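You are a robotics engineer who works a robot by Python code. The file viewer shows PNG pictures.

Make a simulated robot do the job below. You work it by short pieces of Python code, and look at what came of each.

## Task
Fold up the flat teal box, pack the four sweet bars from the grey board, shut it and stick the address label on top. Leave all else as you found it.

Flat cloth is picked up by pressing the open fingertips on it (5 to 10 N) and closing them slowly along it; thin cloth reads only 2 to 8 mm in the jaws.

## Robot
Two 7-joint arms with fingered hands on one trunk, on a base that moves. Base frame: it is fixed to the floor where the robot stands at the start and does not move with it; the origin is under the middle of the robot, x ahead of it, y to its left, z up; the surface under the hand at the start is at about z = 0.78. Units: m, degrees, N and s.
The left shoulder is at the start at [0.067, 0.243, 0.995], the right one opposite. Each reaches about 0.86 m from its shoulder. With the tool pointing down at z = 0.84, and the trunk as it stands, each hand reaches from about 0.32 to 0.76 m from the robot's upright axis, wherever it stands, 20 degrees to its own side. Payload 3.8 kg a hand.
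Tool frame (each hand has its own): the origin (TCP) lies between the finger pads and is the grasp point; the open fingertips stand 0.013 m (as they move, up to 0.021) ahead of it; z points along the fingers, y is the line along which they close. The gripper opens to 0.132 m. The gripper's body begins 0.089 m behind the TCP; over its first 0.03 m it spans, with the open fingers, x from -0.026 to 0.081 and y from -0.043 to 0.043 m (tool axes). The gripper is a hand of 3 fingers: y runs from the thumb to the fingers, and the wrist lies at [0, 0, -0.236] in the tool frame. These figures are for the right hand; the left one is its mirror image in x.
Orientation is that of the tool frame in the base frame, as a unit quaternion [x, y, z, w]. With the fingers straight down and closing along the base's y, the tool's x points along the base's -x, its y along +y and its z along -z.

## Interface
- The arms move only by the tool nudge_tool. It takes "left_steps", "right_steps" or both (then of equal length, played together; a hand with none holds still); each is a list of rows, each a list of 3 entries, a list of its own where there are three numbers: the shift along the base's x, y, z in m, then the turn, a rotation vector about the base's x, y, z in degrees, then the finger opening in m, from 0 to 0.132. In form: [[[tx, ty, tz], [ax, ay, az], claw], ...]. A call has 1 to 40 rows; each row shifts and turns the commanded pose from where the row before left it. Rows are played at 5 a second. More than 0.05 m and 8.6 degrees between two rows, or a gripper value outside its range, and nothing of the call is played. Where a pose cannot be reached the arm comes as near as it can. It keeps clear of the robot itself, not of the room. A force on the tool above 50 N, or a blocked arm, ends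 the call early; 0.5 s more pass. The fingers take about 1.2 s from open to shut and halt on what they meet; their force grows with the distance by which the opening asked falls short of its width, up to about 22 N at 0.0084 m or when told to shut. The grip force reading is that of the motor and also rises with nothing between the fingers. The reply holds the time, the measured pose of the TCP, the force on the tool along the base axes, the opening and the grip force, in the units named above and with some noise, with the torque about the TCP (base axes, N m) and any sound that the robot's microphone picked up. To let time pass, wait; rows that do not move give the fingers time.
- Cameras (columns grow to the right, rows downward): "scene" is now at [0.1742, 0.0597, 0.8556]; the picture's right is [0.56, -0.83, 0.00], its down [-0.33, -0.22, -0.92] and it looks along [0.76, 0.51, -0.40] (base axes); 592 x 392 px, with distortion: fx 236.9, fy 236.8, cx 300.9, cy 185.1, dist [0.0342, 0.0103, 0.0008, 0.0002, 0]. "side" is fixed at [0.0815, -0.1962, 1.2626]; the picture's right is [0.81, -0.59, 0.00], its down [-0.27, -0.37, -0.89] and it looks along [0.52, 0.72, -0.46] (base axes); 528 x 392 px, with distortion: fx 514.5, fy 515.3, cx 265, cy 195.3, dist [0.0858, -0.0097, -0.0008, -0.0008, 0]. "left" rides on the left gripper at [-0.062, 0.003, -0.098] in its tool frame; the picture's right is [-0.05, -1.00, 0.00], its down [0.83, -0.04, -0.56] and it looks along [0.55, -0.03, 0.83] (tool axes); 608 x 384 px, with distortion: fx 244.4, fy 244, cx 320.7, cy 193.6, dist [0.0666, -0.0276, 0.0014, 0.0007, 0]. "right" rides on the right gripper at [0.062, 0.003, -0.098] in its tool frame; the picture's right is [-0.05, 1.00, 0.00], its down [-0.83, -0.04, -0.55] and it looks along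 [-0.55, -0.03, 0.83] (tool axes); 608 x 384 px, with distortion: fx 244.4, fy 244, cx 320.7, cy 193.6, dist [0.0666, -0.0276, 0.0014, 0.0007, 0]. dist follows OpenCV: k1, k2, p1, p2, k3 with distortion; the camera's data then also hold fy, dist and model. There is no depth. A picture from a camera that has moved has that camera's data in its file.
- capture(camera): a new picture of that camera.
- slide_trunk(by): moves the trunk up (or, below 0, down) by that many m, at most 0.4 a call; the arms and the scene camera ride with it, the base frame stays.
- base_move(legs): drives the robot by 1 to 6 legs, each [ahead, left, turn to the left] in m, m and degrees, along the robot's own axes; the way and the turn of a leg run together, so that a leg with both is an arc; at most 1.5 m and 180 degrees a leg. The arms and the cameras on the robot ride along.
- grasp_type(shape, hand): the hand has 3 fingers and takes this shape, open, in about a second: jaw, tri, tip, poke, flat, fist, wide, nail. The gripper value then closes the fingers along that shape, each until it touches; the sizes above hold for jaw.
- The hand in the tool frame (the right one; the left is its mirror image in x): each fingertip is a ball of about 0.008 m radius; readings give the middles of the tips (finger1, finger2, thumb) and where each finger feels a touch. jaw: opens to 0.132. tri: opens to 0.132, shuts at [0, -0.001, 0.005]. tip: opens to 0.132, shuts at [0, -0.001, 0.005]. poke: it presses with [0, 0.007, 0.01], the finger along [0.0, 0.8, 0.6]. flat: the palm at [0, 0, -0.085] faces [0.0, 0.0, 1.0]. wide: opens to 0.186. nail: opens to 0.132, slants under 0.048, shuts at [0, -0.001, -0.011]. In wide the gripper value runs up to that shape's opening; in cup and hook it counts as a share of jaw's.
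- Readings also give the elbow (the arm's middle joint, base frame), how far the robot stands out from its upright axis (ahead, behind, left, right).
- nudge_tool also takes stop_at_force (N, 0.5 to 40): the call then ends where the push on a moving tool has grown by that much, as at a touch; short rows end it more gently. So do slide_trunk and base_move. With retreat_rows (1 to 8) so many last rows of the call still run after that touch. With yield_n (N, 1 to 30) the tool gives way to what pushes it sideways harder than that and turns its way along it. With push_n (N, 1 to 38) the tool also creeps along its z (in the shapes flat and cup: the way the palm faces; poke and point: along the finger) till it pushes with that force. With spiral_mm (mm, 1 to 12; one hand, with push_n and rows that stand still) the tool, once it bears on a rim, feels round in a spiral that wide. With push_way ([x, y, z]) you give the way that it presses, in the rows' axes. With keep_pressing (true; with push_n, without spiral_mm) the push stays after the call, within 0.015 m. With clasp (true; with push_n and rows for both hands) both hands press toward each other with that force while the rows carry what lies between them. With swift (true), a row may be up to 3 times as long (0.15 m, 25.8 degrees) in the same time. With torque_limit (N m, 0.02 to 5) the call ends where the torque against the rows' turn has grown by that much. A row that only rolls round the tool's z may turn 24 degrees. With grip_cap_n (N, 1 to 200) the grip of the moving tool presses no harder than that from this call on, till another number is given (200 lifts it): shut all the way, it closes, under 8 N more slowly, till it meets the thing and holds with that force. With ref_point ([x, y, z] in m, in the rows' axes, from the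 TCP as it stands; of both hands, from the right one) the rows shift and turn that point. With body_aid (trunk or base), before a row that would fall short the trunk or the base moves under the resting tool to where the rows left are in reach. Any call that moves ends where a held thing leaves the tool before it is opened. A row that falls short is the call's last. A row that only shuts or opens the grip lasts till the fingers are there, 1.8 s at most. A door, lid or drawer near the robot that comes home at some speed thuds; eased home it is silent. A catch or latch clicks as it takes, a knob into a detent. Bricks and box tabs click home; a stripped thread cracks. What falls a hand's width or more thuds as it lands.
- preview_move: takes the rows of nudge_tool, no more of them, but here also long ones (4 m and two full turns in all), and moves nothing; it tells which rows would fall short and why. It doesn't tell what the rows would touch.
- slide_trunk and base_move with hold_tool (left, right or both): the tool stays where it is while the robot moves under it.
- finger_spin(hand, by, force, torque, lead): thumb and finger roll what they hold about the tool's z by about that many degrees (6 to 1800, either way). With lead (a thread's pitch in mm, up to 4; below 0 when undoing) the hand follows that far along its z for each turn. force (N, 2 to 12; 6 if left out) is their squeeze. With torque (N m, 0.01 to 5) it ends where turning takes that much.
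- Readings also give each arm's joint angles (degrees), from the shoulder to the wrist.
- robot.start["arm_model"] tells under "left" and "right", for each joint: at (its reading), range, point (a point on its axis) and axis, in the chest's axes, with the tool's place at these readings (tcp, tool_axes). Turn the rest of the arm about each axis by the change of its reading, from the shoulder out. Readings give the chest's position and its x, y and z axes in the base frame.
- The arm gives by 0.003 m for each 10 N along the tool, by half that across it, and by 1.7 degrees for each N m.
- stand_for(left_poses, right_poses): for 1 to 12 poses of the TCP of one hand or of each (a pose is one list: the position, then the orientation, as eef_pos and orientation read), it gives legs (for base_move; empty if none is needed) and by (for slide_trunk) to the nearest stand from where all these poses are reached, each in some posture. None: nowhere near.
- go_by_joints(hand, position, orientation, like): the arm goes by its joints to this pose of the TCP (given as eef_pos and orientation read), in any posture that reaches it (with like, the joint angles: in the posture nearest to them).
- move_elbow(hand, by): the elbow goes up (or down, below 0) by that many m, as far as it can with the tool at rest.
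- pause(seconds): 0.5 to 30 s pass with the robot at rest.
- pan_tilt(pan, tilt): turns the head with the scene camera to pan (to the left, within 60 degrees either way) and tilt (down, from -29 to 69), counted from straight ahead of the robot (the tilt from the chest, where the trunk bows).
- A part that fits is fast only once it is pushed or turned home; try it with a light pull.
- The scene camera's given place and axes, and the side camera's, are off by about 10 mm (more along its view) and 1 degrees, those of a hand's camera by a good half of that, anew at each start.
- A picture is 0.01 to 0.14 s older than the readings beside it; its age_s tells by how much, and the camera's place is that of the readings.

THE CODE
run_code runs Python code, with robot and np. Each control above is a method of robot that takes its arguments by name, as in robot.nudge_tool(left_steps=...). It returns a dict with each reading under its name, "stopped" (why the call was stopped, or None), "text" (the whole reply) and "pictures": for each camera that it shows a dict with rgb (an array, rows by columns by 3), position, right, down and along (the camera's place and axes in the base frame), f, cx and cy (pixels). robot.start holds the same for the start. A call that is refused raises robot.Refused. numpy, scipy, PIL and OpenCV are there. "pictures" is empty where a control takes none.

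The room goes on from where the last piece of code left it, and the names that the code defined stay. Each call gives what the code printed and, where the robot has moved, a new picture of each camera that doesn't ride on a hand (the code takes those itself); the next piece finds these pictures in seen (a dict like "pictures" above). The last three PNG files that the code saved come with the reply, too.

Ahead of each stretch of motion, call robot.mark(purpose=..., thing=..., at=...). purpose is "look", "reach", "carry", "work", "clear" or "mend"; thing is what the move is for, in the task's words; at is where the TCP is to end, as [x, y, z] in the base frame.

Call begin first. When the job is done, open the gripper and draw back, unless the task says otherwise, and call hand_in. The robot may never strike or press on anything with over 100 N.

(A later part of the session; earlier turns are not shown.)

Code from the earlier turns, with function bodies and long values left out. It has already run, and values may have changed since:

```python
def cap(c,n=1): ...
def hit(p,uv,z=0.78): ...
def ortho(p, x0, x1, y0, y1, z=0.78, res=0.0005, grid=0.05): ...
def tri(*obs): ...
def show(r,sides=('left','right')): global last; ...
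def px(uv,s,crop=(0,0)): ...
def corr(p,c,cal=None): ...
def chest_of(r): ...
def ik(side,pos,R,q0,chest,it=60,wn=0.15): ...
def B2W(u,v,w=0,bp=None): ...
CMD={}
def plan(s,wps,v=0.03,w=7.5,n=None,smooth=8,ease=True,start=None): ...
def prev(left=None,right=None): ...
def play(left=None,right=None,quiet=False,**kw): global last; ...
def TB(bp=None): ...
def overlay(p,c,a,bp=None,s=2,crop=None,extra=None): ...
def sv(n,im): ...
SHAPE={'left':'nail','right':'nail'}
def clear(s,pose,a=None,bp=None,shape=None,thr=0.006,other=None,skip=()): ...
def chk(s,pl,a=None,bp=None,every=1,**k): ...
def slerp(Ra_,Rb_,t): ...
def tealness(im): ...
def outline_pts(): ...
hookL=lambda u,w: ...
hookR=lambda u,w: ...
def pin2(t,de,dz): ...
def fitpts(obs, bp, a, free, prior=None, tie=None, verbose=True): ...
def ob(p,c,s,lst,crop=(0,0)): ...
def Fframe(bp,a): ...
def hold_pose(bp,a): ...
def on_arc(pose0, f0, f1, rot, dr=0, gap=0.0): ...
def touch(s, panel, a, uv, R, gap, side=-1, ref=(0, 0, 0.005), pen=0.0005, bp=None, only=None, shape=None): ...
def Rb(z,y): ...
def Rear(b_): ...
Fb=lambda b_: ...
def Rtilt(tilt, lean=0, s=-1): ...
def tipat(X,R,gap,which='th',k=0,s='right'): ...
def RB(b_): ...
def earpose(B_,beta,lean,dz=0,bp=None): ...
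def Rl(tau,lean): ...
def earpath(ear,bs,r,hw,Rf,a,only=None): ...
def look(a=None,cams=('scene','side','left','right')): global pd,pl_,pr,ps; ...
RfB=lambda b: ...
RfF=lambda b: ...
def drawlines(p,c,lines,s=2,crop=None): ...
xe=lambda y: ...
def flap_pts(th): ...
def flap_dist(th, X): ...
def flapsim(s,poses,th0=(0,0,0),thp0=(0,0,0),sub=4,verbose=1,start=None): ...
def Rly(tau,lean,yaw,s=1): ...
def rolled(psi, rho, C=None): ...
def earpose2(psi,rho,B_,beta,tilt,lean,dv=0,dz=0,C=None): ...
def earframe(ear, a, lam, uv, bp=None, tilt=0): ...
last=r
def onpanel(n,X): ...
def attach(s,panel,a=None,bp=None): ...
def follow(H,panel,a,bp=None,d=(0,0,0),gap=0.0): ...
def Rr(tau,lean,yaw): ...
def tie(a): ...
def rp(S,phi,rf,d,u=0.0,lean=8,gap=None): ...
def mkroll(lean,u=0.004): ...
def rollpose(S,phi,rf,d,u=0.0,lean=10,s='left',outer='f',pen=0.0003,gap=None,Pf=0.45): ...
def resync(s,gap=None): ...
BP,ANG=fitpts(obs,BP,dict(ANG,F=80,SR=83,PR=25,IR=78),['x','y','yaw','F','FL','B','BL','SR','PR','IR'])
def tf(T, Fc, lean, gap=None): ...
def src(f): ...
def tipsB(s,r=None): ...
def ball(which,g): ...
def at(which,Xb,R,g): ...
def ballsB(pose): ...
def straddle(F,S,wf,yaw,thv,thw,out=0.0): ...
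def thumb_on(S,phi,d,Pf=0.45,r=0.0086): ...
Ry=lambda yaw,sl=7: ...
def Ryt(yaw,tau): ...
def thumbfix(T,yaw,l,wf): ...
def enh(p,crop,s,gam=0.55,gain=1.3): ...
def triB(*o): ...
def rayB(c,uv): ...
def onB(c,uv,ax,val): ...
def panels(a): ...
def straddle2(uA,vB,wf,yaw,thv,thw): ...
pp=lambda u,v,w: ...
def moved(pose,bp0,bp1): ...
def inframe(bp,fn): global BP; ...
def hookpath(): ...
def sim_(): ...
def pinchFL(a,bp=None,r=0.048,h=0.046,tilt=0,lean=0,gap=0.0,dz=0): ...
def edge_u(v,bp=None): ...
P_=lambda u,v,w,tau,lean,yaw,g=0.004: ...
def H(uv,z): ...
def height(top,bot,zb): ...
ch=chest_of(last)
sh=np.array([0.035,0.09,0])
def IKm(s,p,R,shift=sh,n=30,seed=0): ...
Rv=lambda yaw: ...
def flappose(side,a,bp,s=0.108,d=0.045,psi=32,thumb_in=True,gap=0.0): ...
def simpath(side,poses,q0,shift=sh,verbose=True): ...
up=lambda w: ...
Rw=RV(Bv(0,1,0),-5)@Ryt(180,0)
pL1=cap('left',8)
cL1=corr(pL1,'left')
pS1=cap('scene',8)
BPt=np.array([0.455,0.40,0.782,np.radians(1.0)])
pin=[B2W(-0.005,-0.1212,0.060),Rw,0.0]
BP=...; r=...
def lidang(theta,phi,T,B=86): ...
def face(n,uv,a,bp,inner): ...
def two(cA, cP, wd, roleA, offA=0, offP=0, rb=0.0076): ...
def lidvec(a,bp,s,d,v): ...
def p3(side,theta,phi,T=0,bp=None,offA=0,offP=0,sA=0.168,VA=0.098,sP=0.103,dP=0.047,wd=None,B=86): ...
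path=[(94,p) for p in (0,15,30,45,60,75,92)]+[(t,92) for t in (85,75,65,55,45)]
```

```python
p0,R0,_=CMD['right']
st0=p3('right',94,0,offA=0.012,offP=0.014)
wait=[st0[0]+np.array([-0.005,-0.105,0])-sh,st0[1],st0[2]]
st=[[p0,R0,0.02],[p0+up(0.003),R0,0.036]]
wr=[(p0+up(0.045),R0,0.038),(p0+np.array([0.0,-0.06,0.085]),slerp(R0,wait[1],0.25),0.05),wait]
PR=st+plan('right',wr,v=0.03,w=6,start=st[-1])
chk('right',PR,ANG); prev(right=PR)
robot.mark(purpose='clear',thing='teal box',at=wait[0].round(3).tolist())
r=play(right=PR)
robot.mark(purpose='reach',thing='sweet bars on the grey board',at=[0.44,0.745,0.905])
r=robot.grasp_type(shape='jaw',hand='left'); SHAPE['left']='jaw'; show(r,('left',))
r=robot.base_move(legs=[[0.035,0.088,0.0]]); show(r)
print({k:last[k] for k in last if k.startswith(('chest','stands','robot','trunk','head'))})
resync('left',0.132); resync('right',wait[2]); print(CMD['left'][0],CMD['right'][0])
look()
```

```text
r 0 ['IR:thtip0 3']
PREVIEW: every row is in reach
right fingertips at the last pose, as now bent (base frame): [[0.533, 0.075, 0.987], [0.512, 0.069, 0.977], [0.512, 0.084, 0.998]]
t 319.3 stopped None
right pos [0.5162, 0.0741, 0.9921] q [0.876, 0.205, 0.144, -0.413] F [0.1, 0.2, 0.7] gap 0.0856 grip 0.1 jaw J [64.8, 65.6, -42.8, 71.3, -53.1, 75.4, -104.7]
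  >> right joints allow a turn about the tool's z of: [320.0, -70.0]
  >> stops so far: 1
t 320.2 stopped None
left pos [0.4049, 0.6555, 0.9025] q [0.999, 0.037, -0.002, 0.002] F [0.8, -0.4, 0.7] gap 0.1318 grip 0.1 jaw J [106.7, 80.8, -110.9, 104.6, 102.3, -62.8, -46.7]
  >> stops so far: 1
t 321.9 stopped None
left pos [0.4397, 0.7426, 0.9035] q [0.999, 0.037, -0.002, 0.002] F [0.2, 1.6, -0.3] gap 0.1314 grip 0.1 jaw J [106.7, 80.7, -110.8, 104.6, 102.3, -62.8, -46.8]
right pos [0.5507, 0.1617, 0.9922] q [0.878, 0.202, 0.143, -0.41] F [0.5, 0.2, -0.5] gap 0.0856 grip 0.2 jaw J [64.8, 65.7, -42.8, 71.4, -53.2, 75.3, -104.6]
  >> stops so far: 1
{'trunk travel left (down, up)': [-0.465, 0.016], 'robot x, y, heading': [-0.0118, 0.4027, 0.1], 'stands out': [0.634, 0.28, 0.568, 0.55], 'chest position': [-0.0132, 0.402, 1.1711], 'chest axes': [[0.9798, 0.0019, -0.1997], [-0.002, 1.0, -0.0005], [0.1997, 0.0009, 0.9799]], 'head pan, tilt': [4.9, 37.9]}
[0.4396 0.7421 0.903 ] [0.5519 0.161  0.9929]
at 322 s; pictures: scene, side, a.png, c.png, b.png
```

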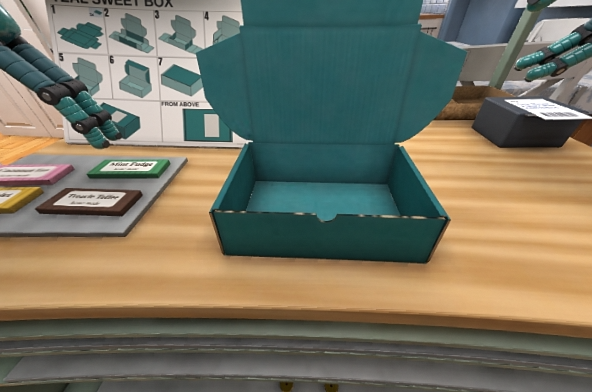

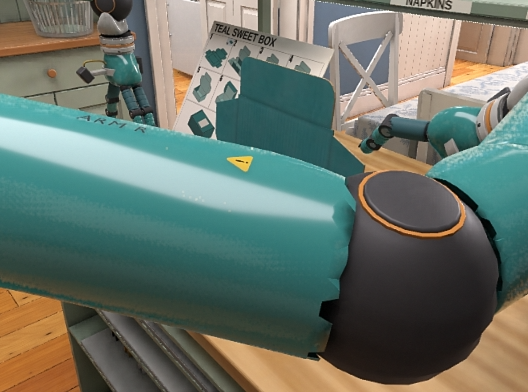

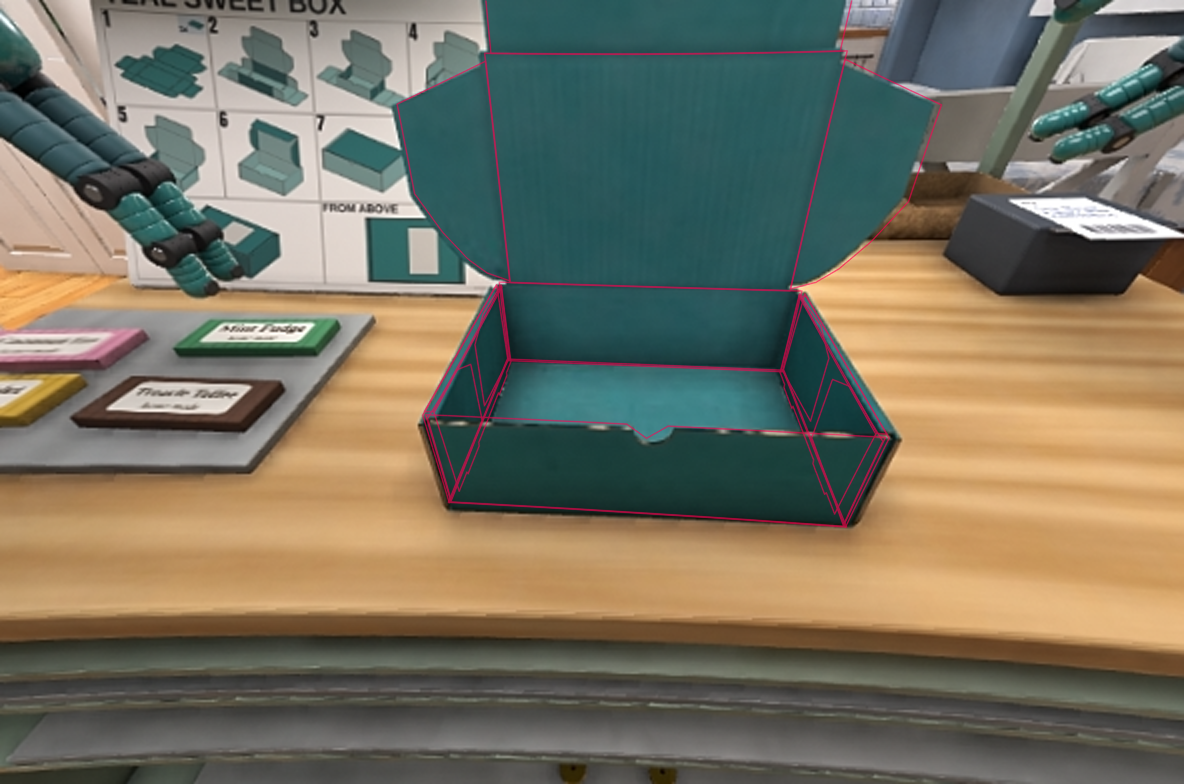

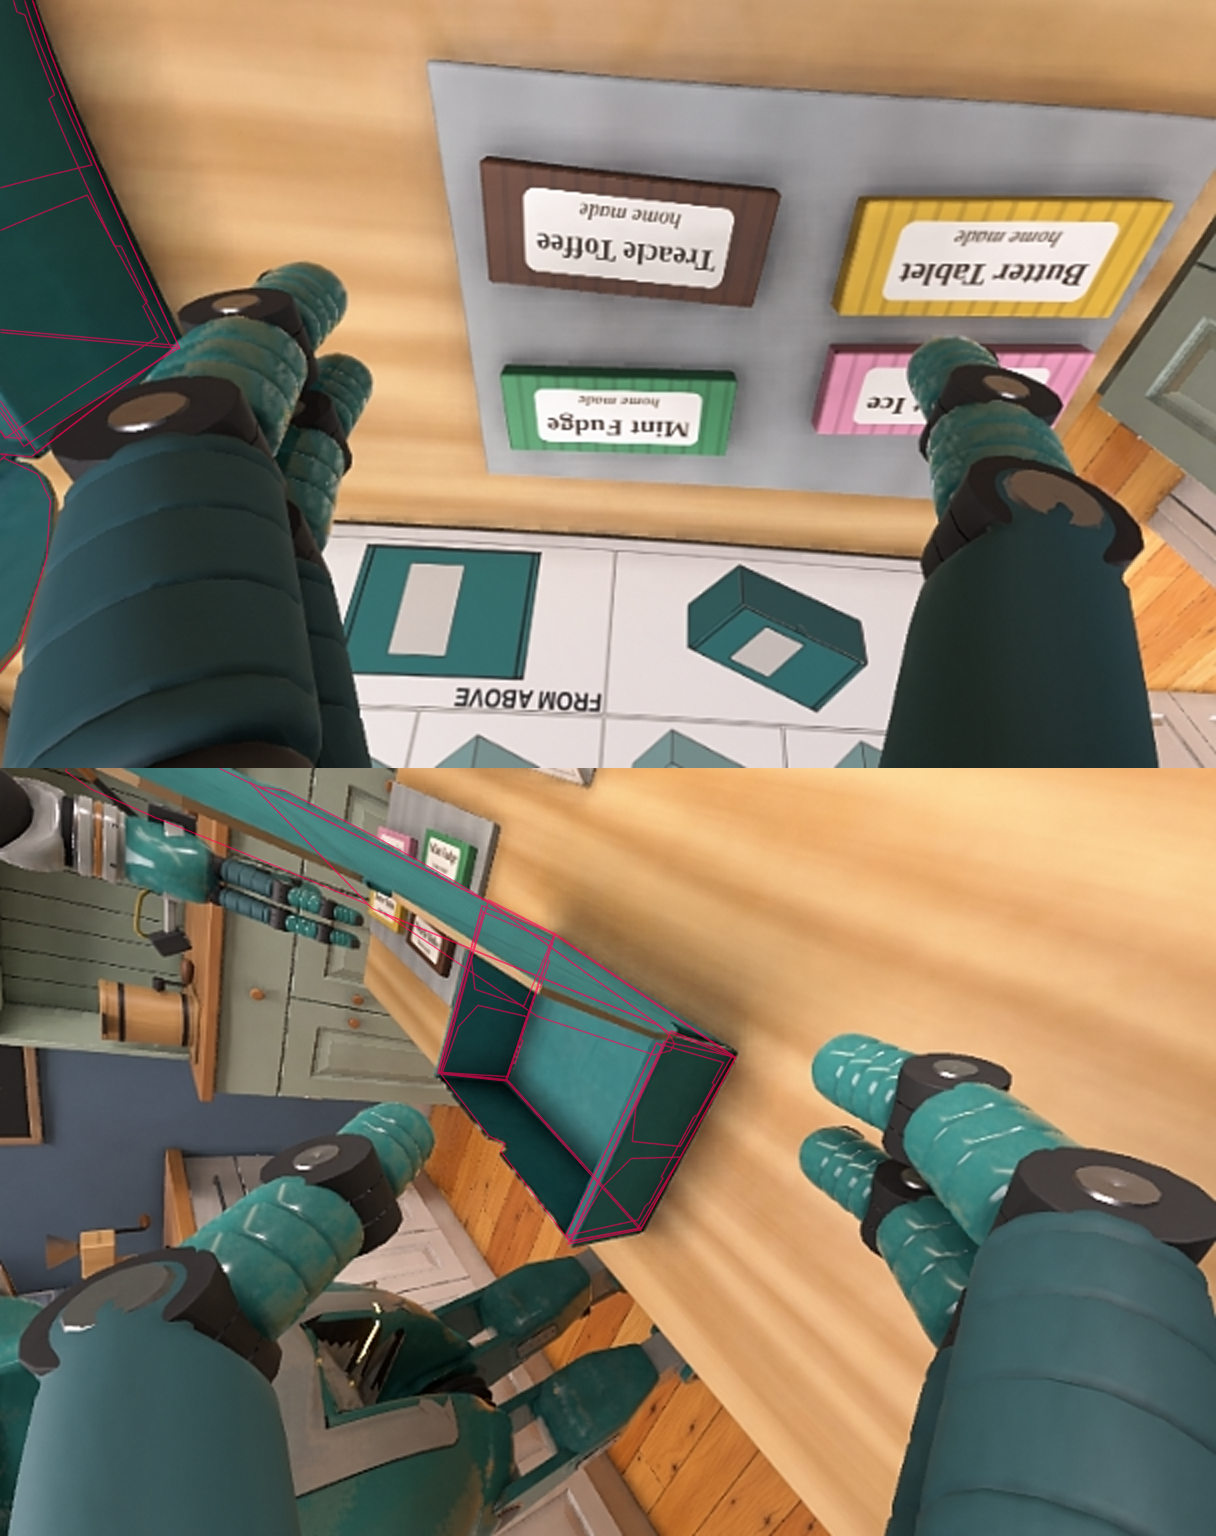

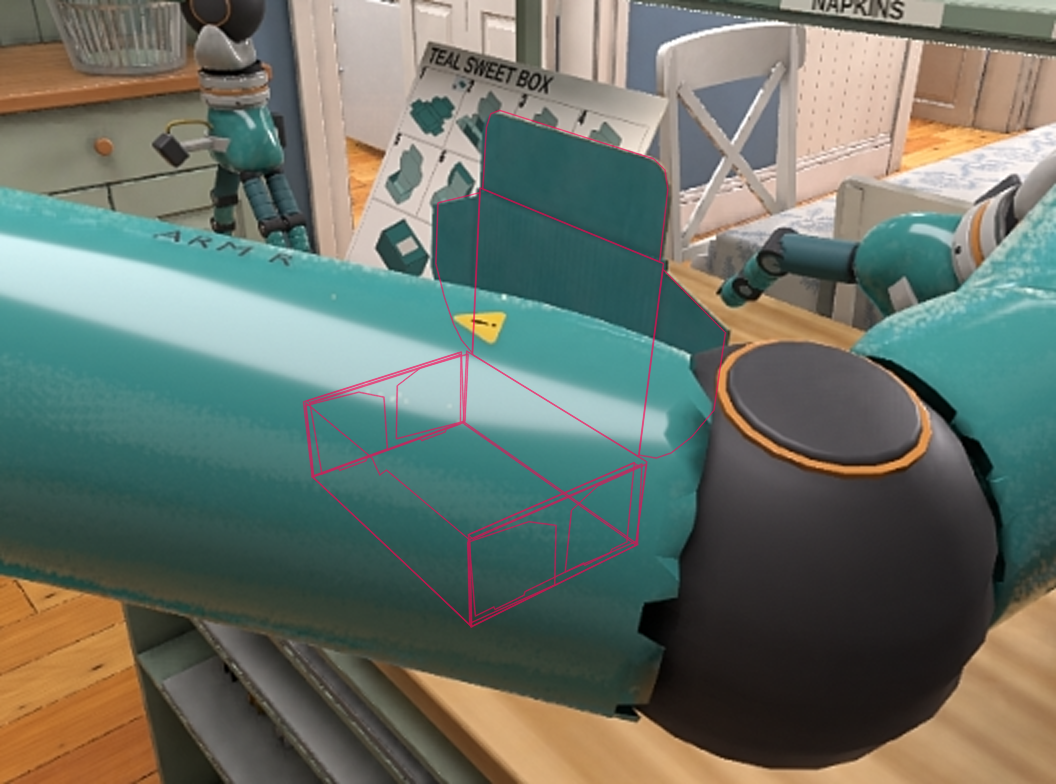

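```python
pL2=cap('left',8); cL2=corr(pL2,'left'); pS2=cap('scene',8); cS2=corr(pS2,'scene')
sv('a.png',enh(pL2,(200,20,410,250),6,0.8,1.15))
sv('b.png',enh(pL2,(390,70,608,250),6,0.8,1.15))
sv('c.png',ortho(cL2,0.37,0.62,0.64,1.02,z=0.796,res=0.0003,grid=0.02))
```

```text
at 322 s; pictures: a.png, b.png, c.png
```

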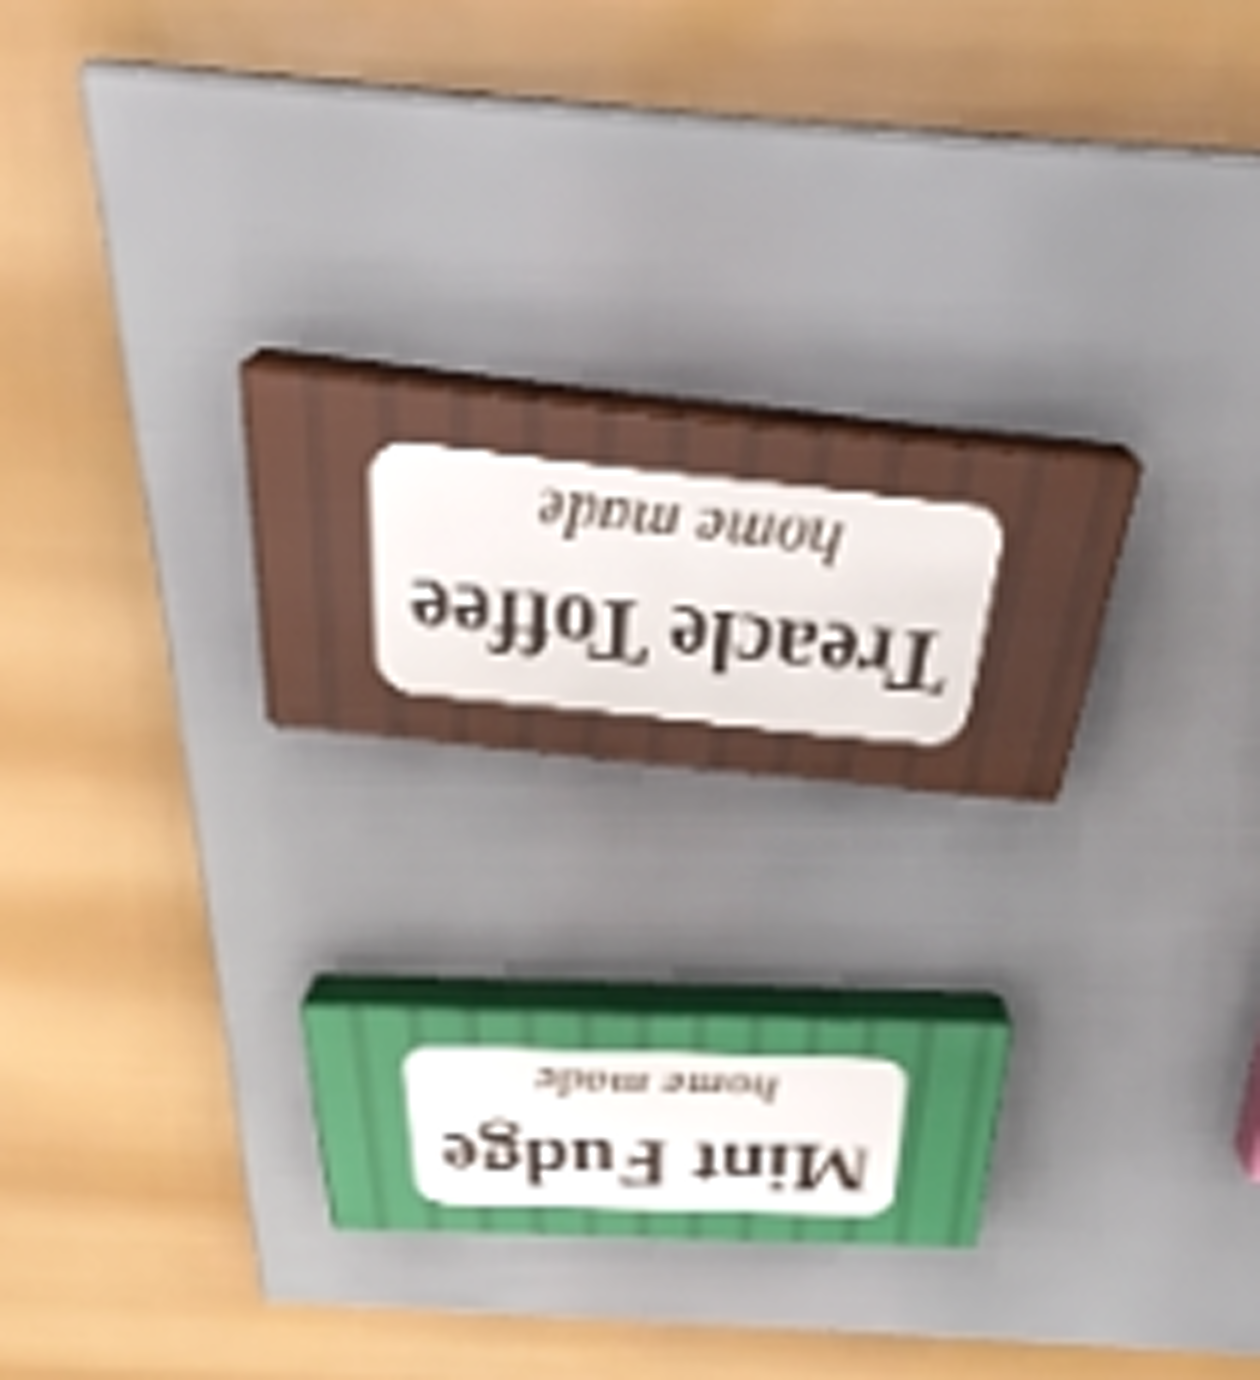

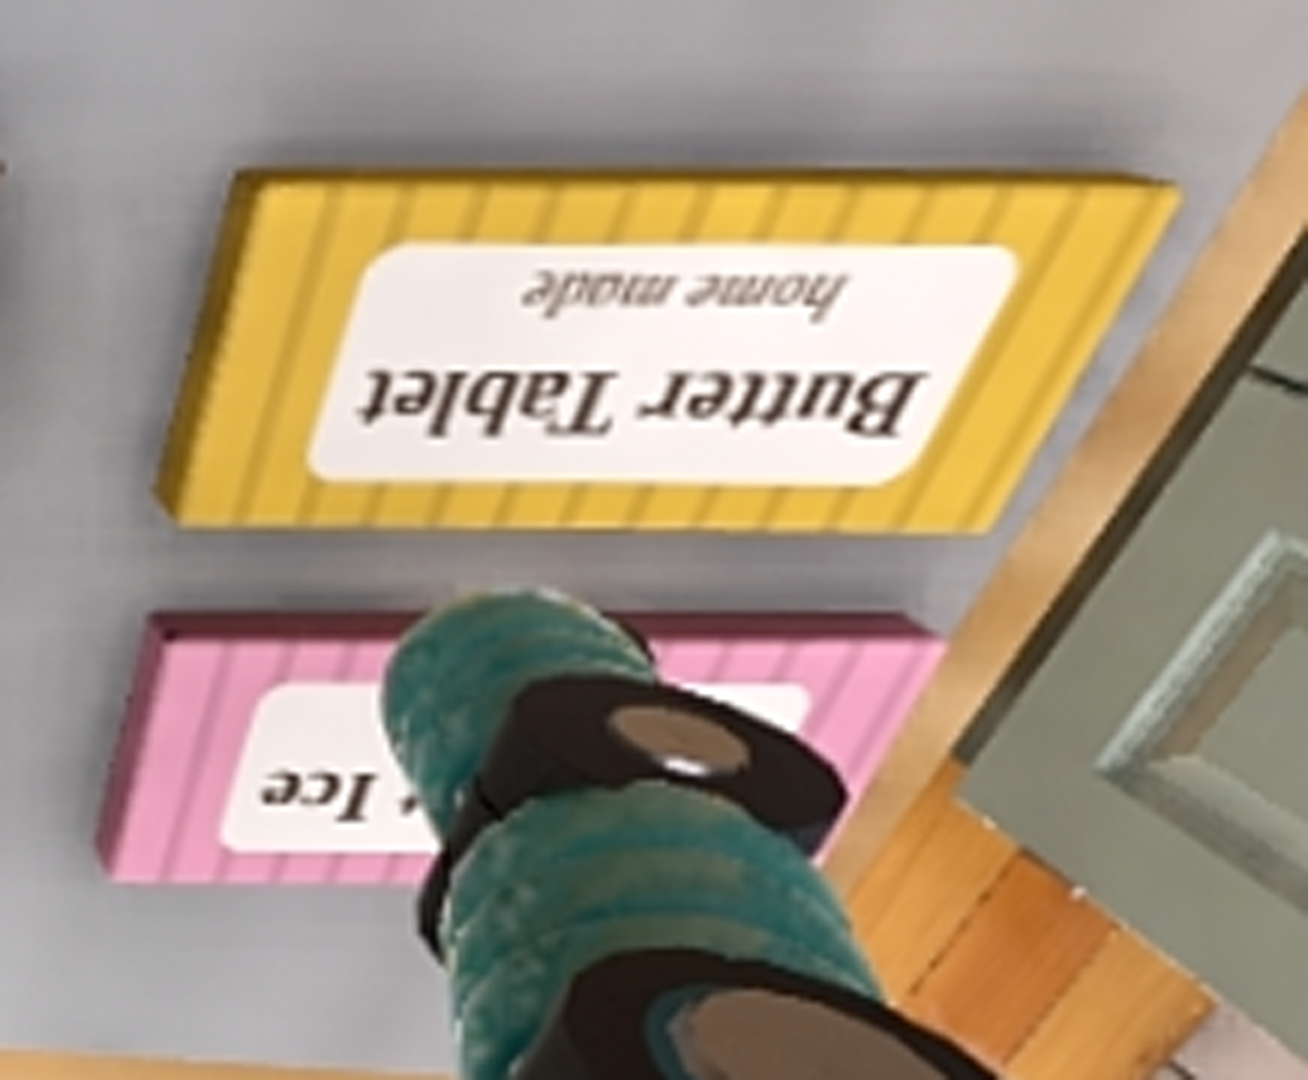

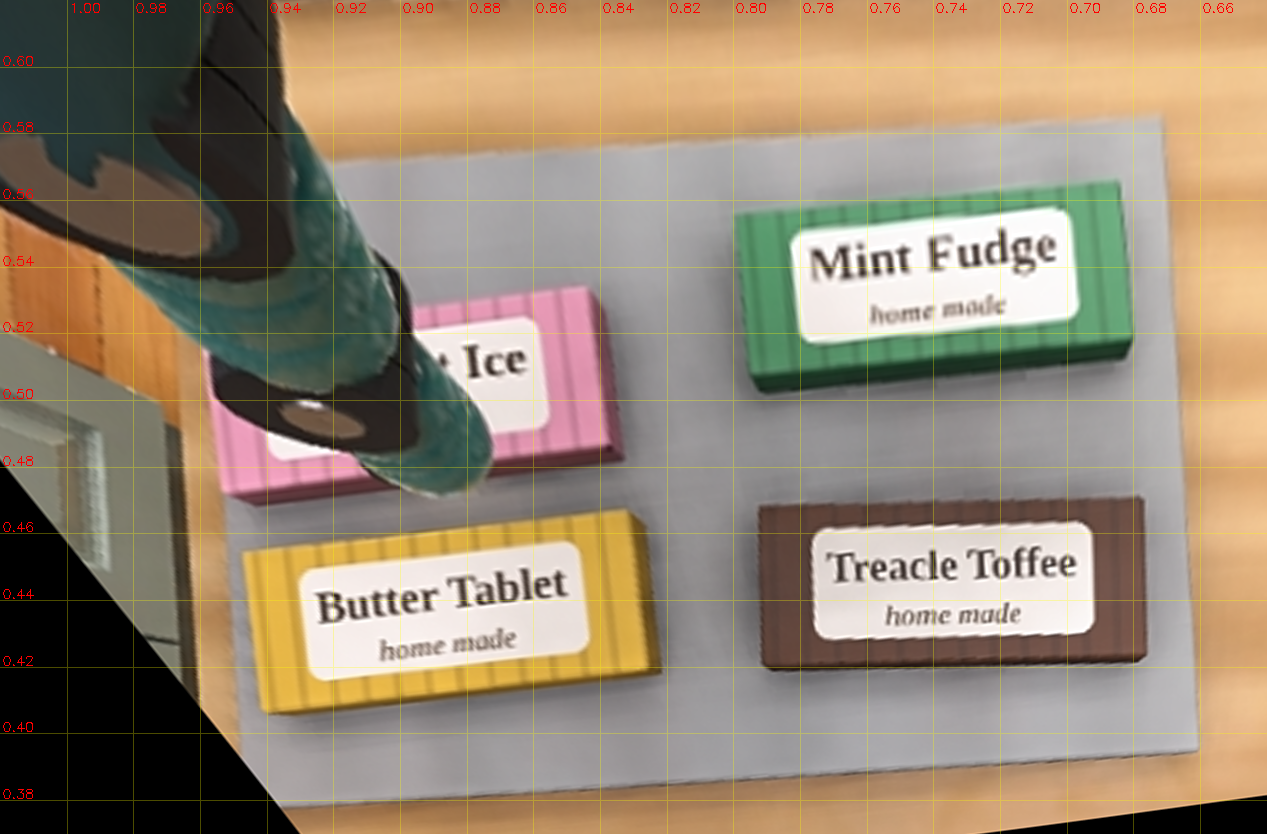

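```python
c1=(310,90); c2=(200,20); c3=(390,70)
pairs=[((177,250),(241,365)),((838,309),(1143,467)),((729,534),(1057,801)),((140,478),(268,723)),((116,667),(303,1001)),((660,685),(1013,1024)),((601,843),(975,1247)),((106,823),(333,1228))]
for a,b in pairs: print(tri((cL1,px(a,5,c1)),(cL2,px(b,6,c2))))
print('board',tri((cL1,px((85,47),5,c1)),(cL2,px((82,70),6,c2))),tri((cL1,px((23,862),5,c1)),(cL2,px((267,1301),6,c2))))
zt=0.797
BARS={}
for nm,cr_,c4 in [('brown',c2,[(241,365),(1143,467),(1057,801),(268,723)]),('green',c2,[(303,1001),(1013,1024),(975,1247),(333,1228)]),('yellow',c3,[(265,184),(1184,187),(993,534),(179,525)]),('pink',c3,[(166,639),(950,641),None,(111,882)])]:
    X=[hit(cL2,px(q,6,cr_),zt)[0] if q else None for q in c4]
    if X[2] is None: X[2]=X[1]+X[3]-X[0]
    X=np.array(X); e=X[1]-X[0]+X[2]-X[3]; yaw=np.degrees(np.arctan2(-e[0],e[1]))
    BARS[nm]=(X.mean(0),yaw); print(nm,X.mean(0).round(4),round(yaw,1),np.linalg.norm(X-np.roll(X,1,0),axis=1).round(4))
print('bottom',[ (hit(cL2,px(b,6,cc),z)[0]-hit(cL2,px(t,6,cc),zt)[0]).round(4) for t,b,cc in [((265,184),(238,170),c3),((179,525),(154,492),c3),((303,1001),(318,973),c2)] for z in (0.789,0.787)])
sv('a.png',enh(pS2,(180,0,490,280),4,0.6,1.35))
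```

```text
(array([0.4231, 0.6767, 0.797 ]), [0.0005, 0.0005])
(array([0.4195, 0.7913, 0.7988]), [0.0011, 0.0011])
(array([0.4647, 0.7911, 0.8022]), [0.0009, 0.0009])
(array([0.4691, 0.678 , 0.7983]), [0.0006, 0.0006])
(array([0.5163, 0.6811, 0.7982]), [0.0001, 0.0001])
(array([0.5033, 0.7939, 0.8016]), [0.0007, 0.0007])
(array([0.5476, 0.797 , 0.8048]), [0.0005, 0.0005])
(array([0.5611, 0.6856, 0.8009]), [0.0002, 0.0002])
board (array([0.3954, 0.6567, 0.784 ]), [0.0008, 0.0008]) (array([0.5935, 0.6695, 0.7869]), [0.0006, 0.0006])
brown [0.4456 0.7344 0.797 ] 1.3 [0.0468 0.115  0.0468 0.1151]
green [0.536 0.74  0.797] 5.1 [0.0479 0.115  0.048  0.1154]
yellow [0.4365 0.8862 0.797 ] 6.4 [0.0481 0.1155 0.0486 0.1164]
pink [0.5026 0.898  0.797 ] 7.0 [0.0485 0.1168 0.0485 0.1168]
bottom [array([ 0.0001, -0.0006, -0.008 ]), array([ 0.0004,  0.0003, -0.01  ]), array([-0.0016, -0.0017, -0.008 ]), array([-0.0008, -0.0008, -0.01  ]), array([-0.0006,  0.0005, -0.008 ]), array([ 0.0007,  0.0001, -0.01  ])]
at 322 s; pictures: a.png
```

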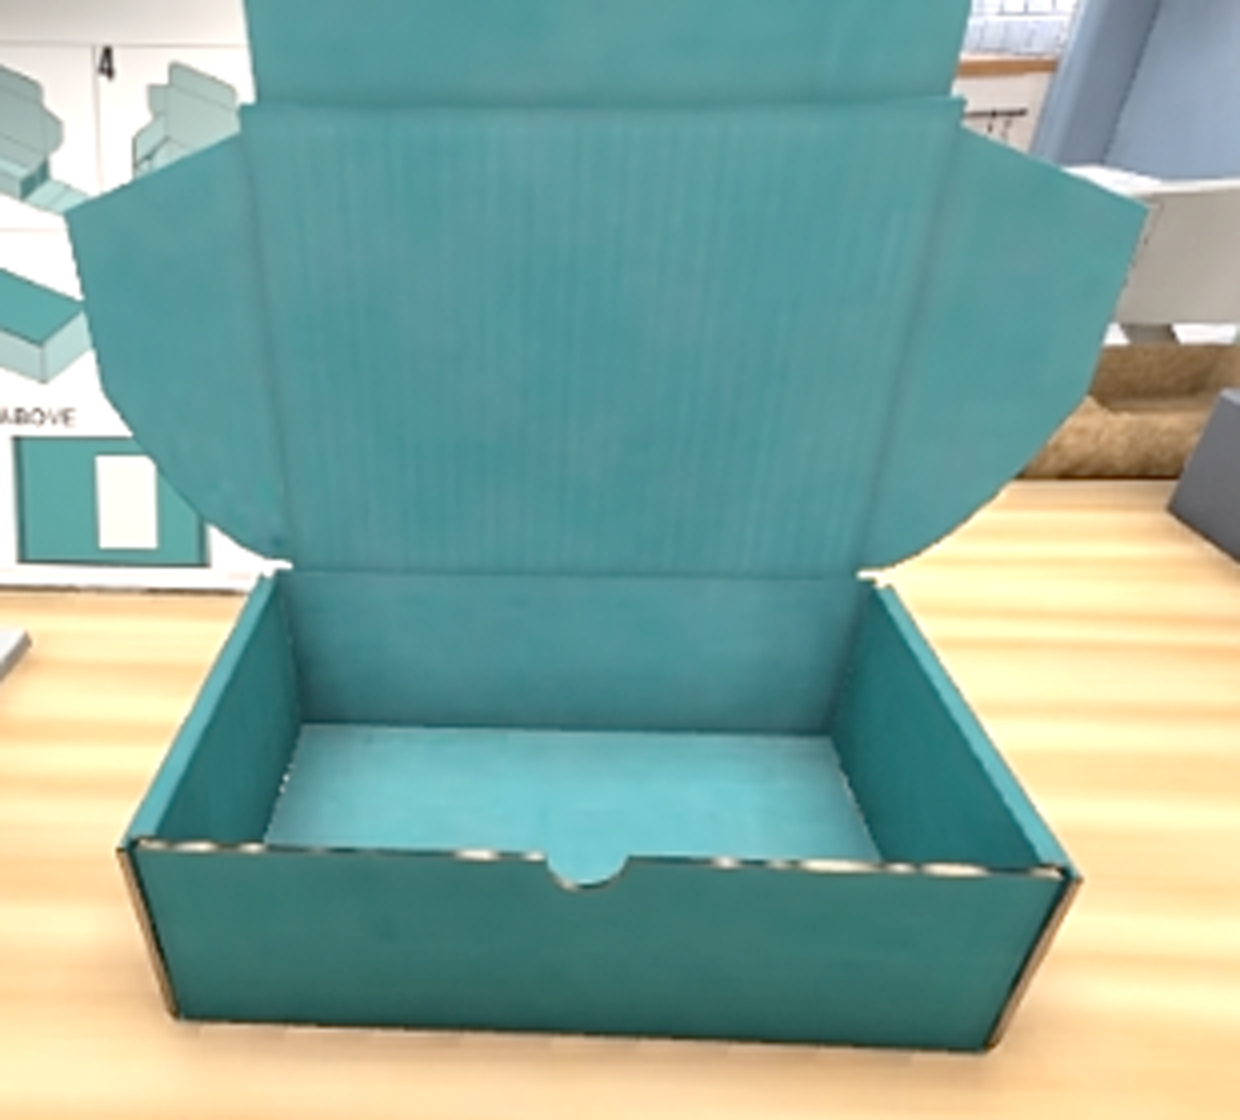

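```python
print(last['right_fingertips'],last['left_fingertips'])
ch=chest_of(last); sh=np.zeros(3)
def barpose(nm,z,gap=0.132):
    c,yaw=BARS[nm]; return [np.array([c[0],c[1],z]),Rv(180+yaw),gap]
g=barpose('brown',0.808)
robot.mark(purpose='reach',thing='brown sweet bar',at=barpose('brown',0.801)[0].round(3).tolist())
PL=plan('left',[barpose('brown',0.85),g],v=0.025,w=4)
r=play(left=PL,quiet=True)
r=play(left=[barpose('brown',z) for z in (0.805,0.803,0.8015,0.800,0.7985,0.797)],stop_at_force=2.0)
print(CMD['left'][0])
pl_=cap('left',3); sv('a.png',enh(pl_,(0,0,608,384),2,0.8,1.15))
```

```text
[[0.0122, 0.0509, 0.0047], [-0.012, 0.051, 0.005], [-0.0002, -0.053, 0.0051]] [[-0.0127, 0.0735, 0.0057], [0.0113, 0.0749, 0.005], [0.0003, -0.075, 0.0037]]
t 325.1 stopped stopped in row 5 (left hand): the force on the tool changed by as much as was asked; the commanded pose now lies on the row's line, as far along as the tool got
left pos [0.4444, 0.7333, 0.8028] q [1.0, 0.014, 0.002, 0.002] F [-0.1, 0.6, 1.4] gap 0.1313 grip 0.0 jaw J [95.8, 71.5, -113.2, 98.4, 96.2, -51.1, -46.1]
  >> left_touch: [-, -, [0.0, -0.0747, 0.0117]]
  >> left joints allow a turn about the tool's z of: [120.0, -230.0]
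  >> stops so far: 1
  >> stopped in row 5 (left hand): the force on the tool changed by as much as was asked; the commanded pose now lies on the row's line, as far along as the tool got
[0.4456 0.7344 0.8027]
at 325 s; pictures: scene, side, a.png
```

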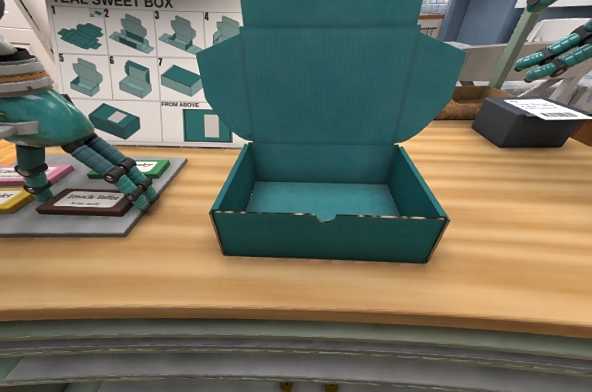

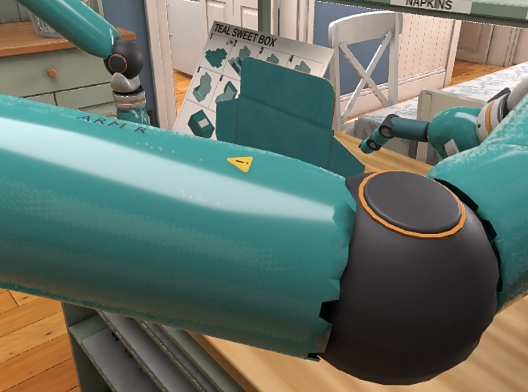

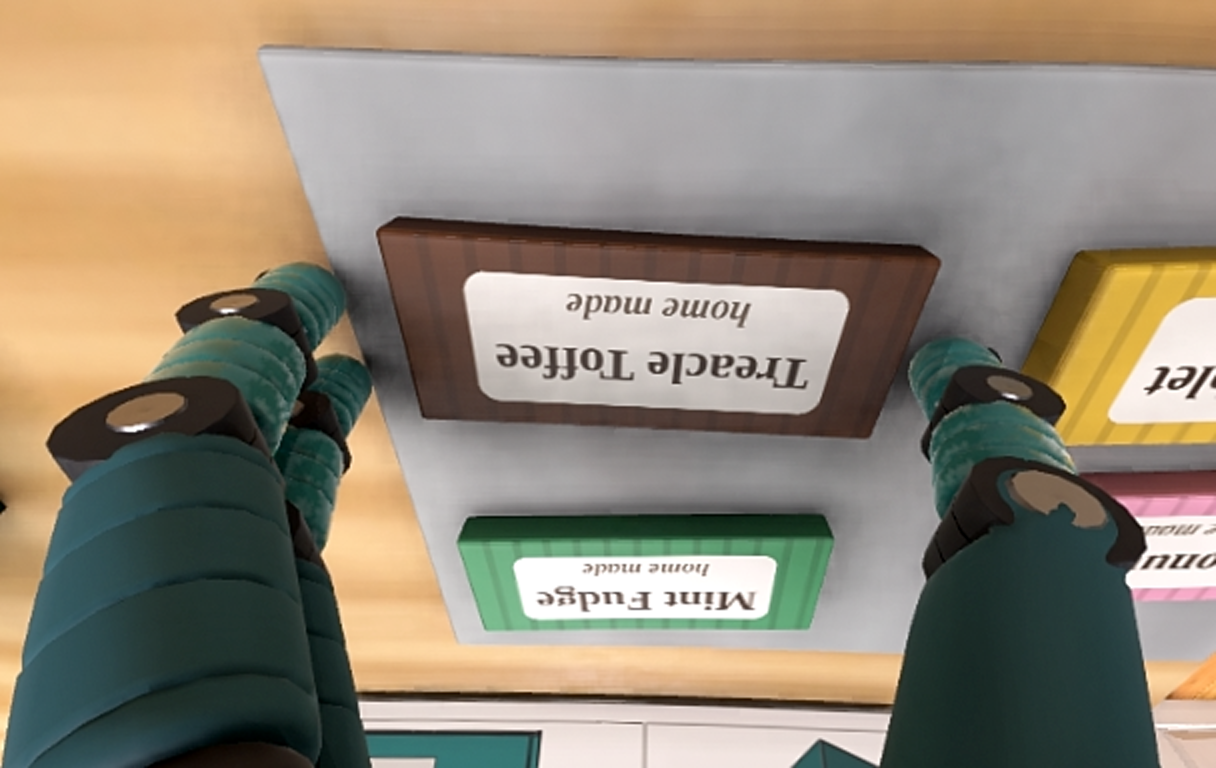

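```python
cl=corr(pl_,'left')
for z in (0.797,0.799):
    X=np.array([hit(cl,px(q,2),z)[0] for q in [(376,233),(941,261),(870,437),(423,417)]]); print(z,X.mean(0).round(4),np.linalg.norm(X-np.roll(X,1,0),axis=1).round(4))
g=barpose('brown',0.8028); g[0][1]+=0.001
r=play(left=[[g[0],g[1],0.10]],grip_cap_n=9)
print(r['left_fingertips'])
```

```text
0.797 [0.4442 0.7339 0.797 ] [0.0465 0.1154 0.0472 0.1156]
0.799 [0.4431 0.7337 0.799 ] [0.0456 0.1131 0.0463 0.1133]
t 325.7 stopped None
left pos [0.4445, 0.7353, 0.8022] q [1.0, 0.014, 0.002, 0.002] F [-0.7, -0.2, 1.8] gap 0.1127 grip 7.5 jaw J [95.8, 71.7, -113.2, 98.4, 96.3, -51.1, -46.4]
  >> left_touch: [[-0.0115, 0.0578, 0.0058], [0.0112, 0.0616, 0.0087], [-0.0005, -0.0621, 0.0056]]
  >> left joints allow a turn about the tool's z of: [120.0, -230.0]
  >> stops so far: 1
[[-0.0119, 0.0622, 0.0055], [0.0122, 0.0633, 0.0057], [0.0002, -0.0654, 0.0025]]
at 326 s; pictures: scene, side
```

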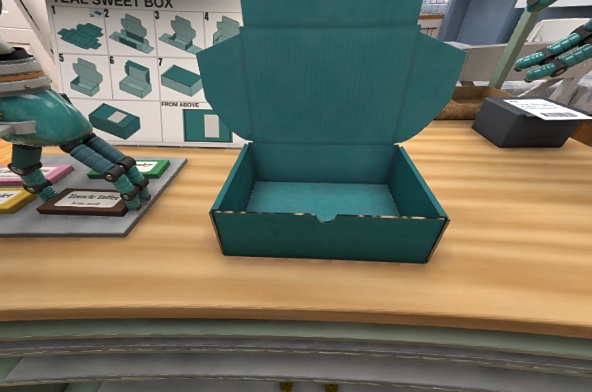

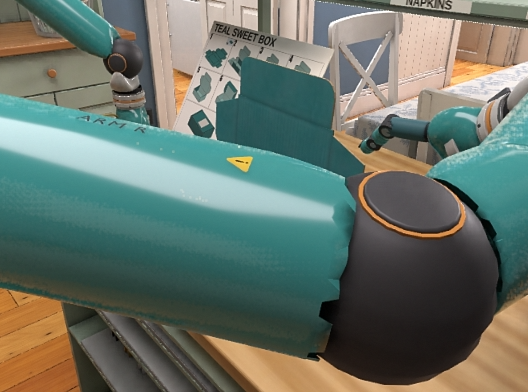

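```python
def boxpose(u,v,z,gap): return [B2W(u,v,0)*np.array([1,1,0])+up(z),Rv(180+np.degrees(BP[3])),gap]
robot.mark(purpose='carry',thing='brown sweet bar',at=boxpose(0.028,0,0.797,0.1)[0].round(3).tolist())
r=play(left=[[g[0]+up(z),g[1],0.10] for z in (0.003,0.009,0.018,0.03)])
print(r['left_fingertips'])
pl_=cap('left',3); sv('a.png',enh(pl_,(0,0,608,384),2,0.8,1.15))
ps=cap('scene',4); sv('b.png',enh(ps,(0,120,200,250),6,0.8,1.15))
```

```text
t 327.0 stopped None
left pos [0.4451, 0.7356, 0.8323] q [1.0, 0.014, 0.002, 0.002] F [0.4, -0.1, -0.8] gap 0.111 grip 9.2 jaw J [98.4, 74.4, -111.7, 100.6, 97.6, -54.6, -47.1]
  >> left_touch: [[-0.0114, 0.0559, 0.0061], [0.0123, 0.0555, 0.0062], [-0.0006, -0.0589, 0.0028]]
  >> left joints allow a turn about the tool's z of: [120.0, -230.0]
  >> stops so far: 1
[[-0.0108, 0.0626, 0.0062], [0.0118, 0.0619, 0.0065], [0.0007, -0.0652, 0.0035]]
at 327 s; pictures: scene, side, a.png, b.png
```

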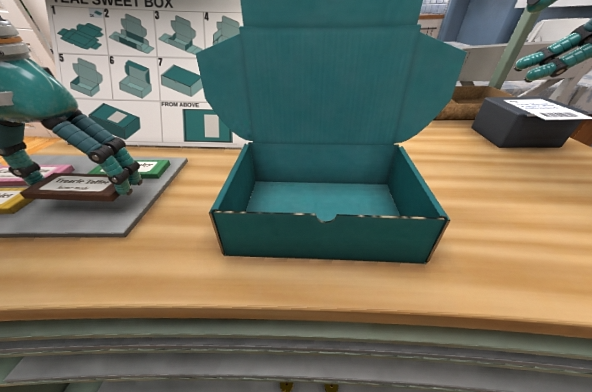

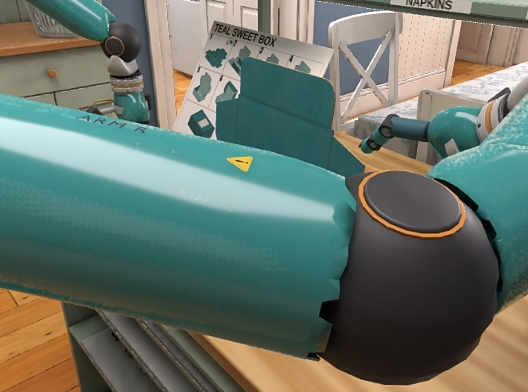

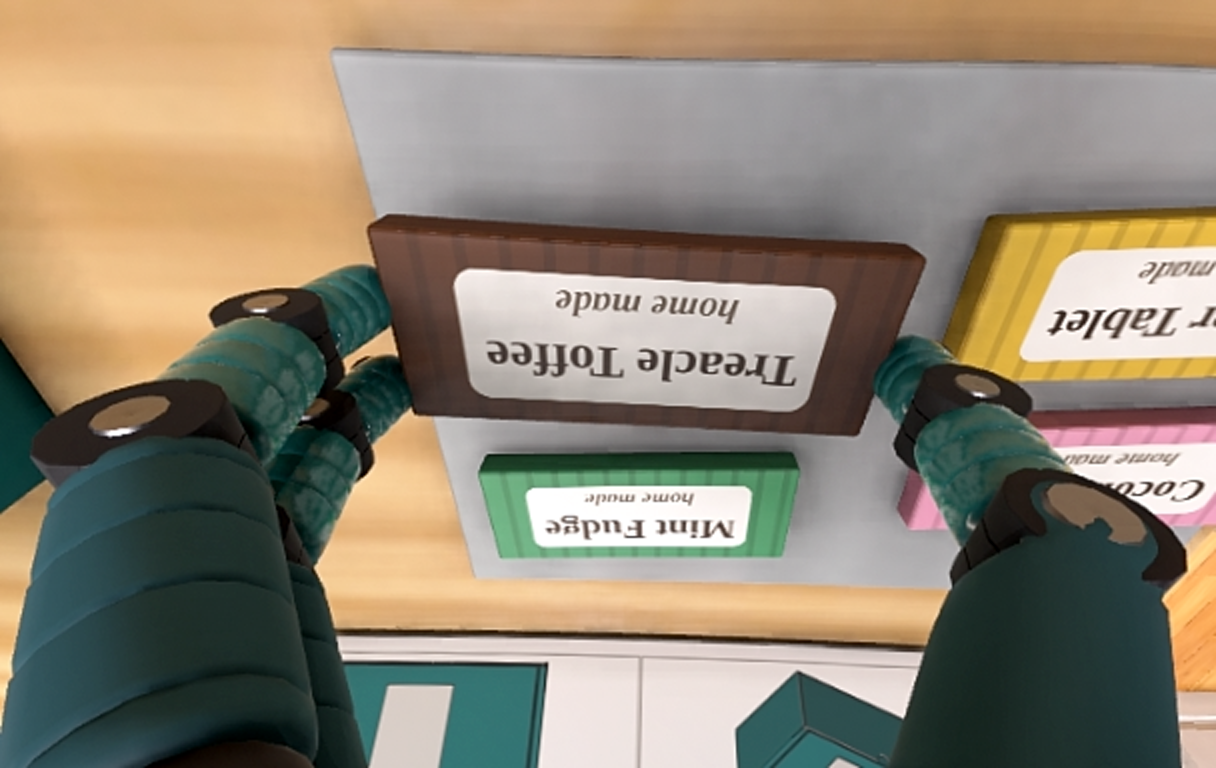

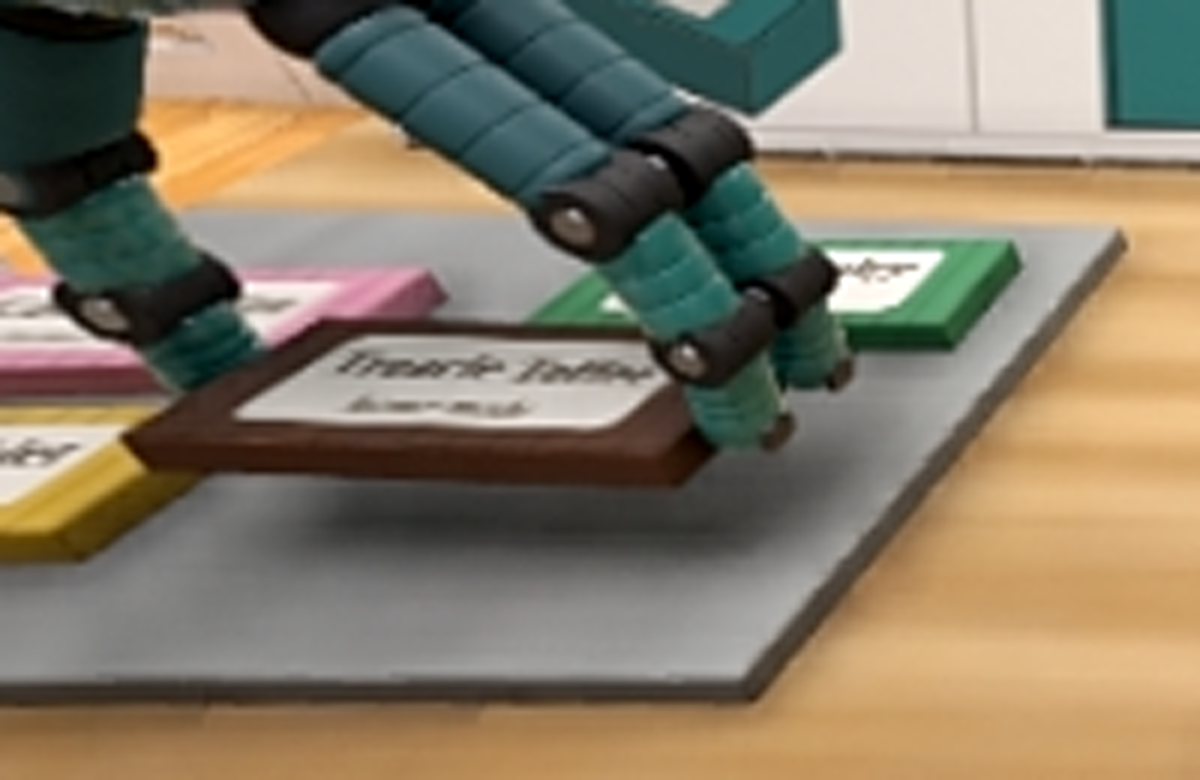

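```python
def carry(u,zf,start_y=None):
    p0,R0,_=CMD['left']; e=boxpose(u,0,zf,0.10); xm=min(p0[0],0.47)
    ws=[(np.array([p0[0]*0.7+xm*0.3,p0[1]-0.02,0.862]),R0,0.10),(np.array([xm,0.635,0.897]),slerp(R0,e[1],0.5),0.10),(np.array([min(e[0][0],0.475),0.47,0.90]),e[1],0.10),(e[0]*np.array([1,1,0])+np.array([0,0.012,0.885]),e[1],0.10),(e[0]*np.array([1,1,0])+up(0.85),e[1],0.10),(e[0]+up(0.006),e[1],0.10)]
    PL=plan('left',ws,v=0.032,w=4)
    return PL+[[e[0]+up(0.002),e[1],0.10],e],e
PL,e=carry(0.028,0.7962)
print(len(PL)); chk('left',[[p,R,0.115] for p,R,_ in PL],ANG,thr=0.008,skip=('table','bot')); prev(left=PL)
r=play(left=PL)
pl_=cap('left',3); sv('a.png',overlay(pl_,'left',ANG))
```

```text
17
PREVIEW: every row is in reach
left fingertips at the last pose, as now bent (base frame): [[0.471, 0.338, 0.789], [0.495, 0.339, 0.789], [0.481, 0.466, 0.791]]
t 330.7 stopped None
left pos [0.4829, 0.4007, 0.7964] q [1.0, 0.01, 0.002, 0.002] F [-0.1, -0.2, 2.9] gap 0.1108 grip 9.2 jaw J [101.4, 23.8, -105.5, 73.6, 101.5, -59.4, -21.9]
  >> left_touch: [[-0.0116, 0.0586, 0.0078], [0.0118, 0.0598, 0.0079], [-0.0006, -0.0589, 0.0034]]
  >> left joints allow a turn about the tool's z of: [150.0, -220.0]
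  >> stops so far: 1
at 331 s; pictures: scene, side, a.png
```

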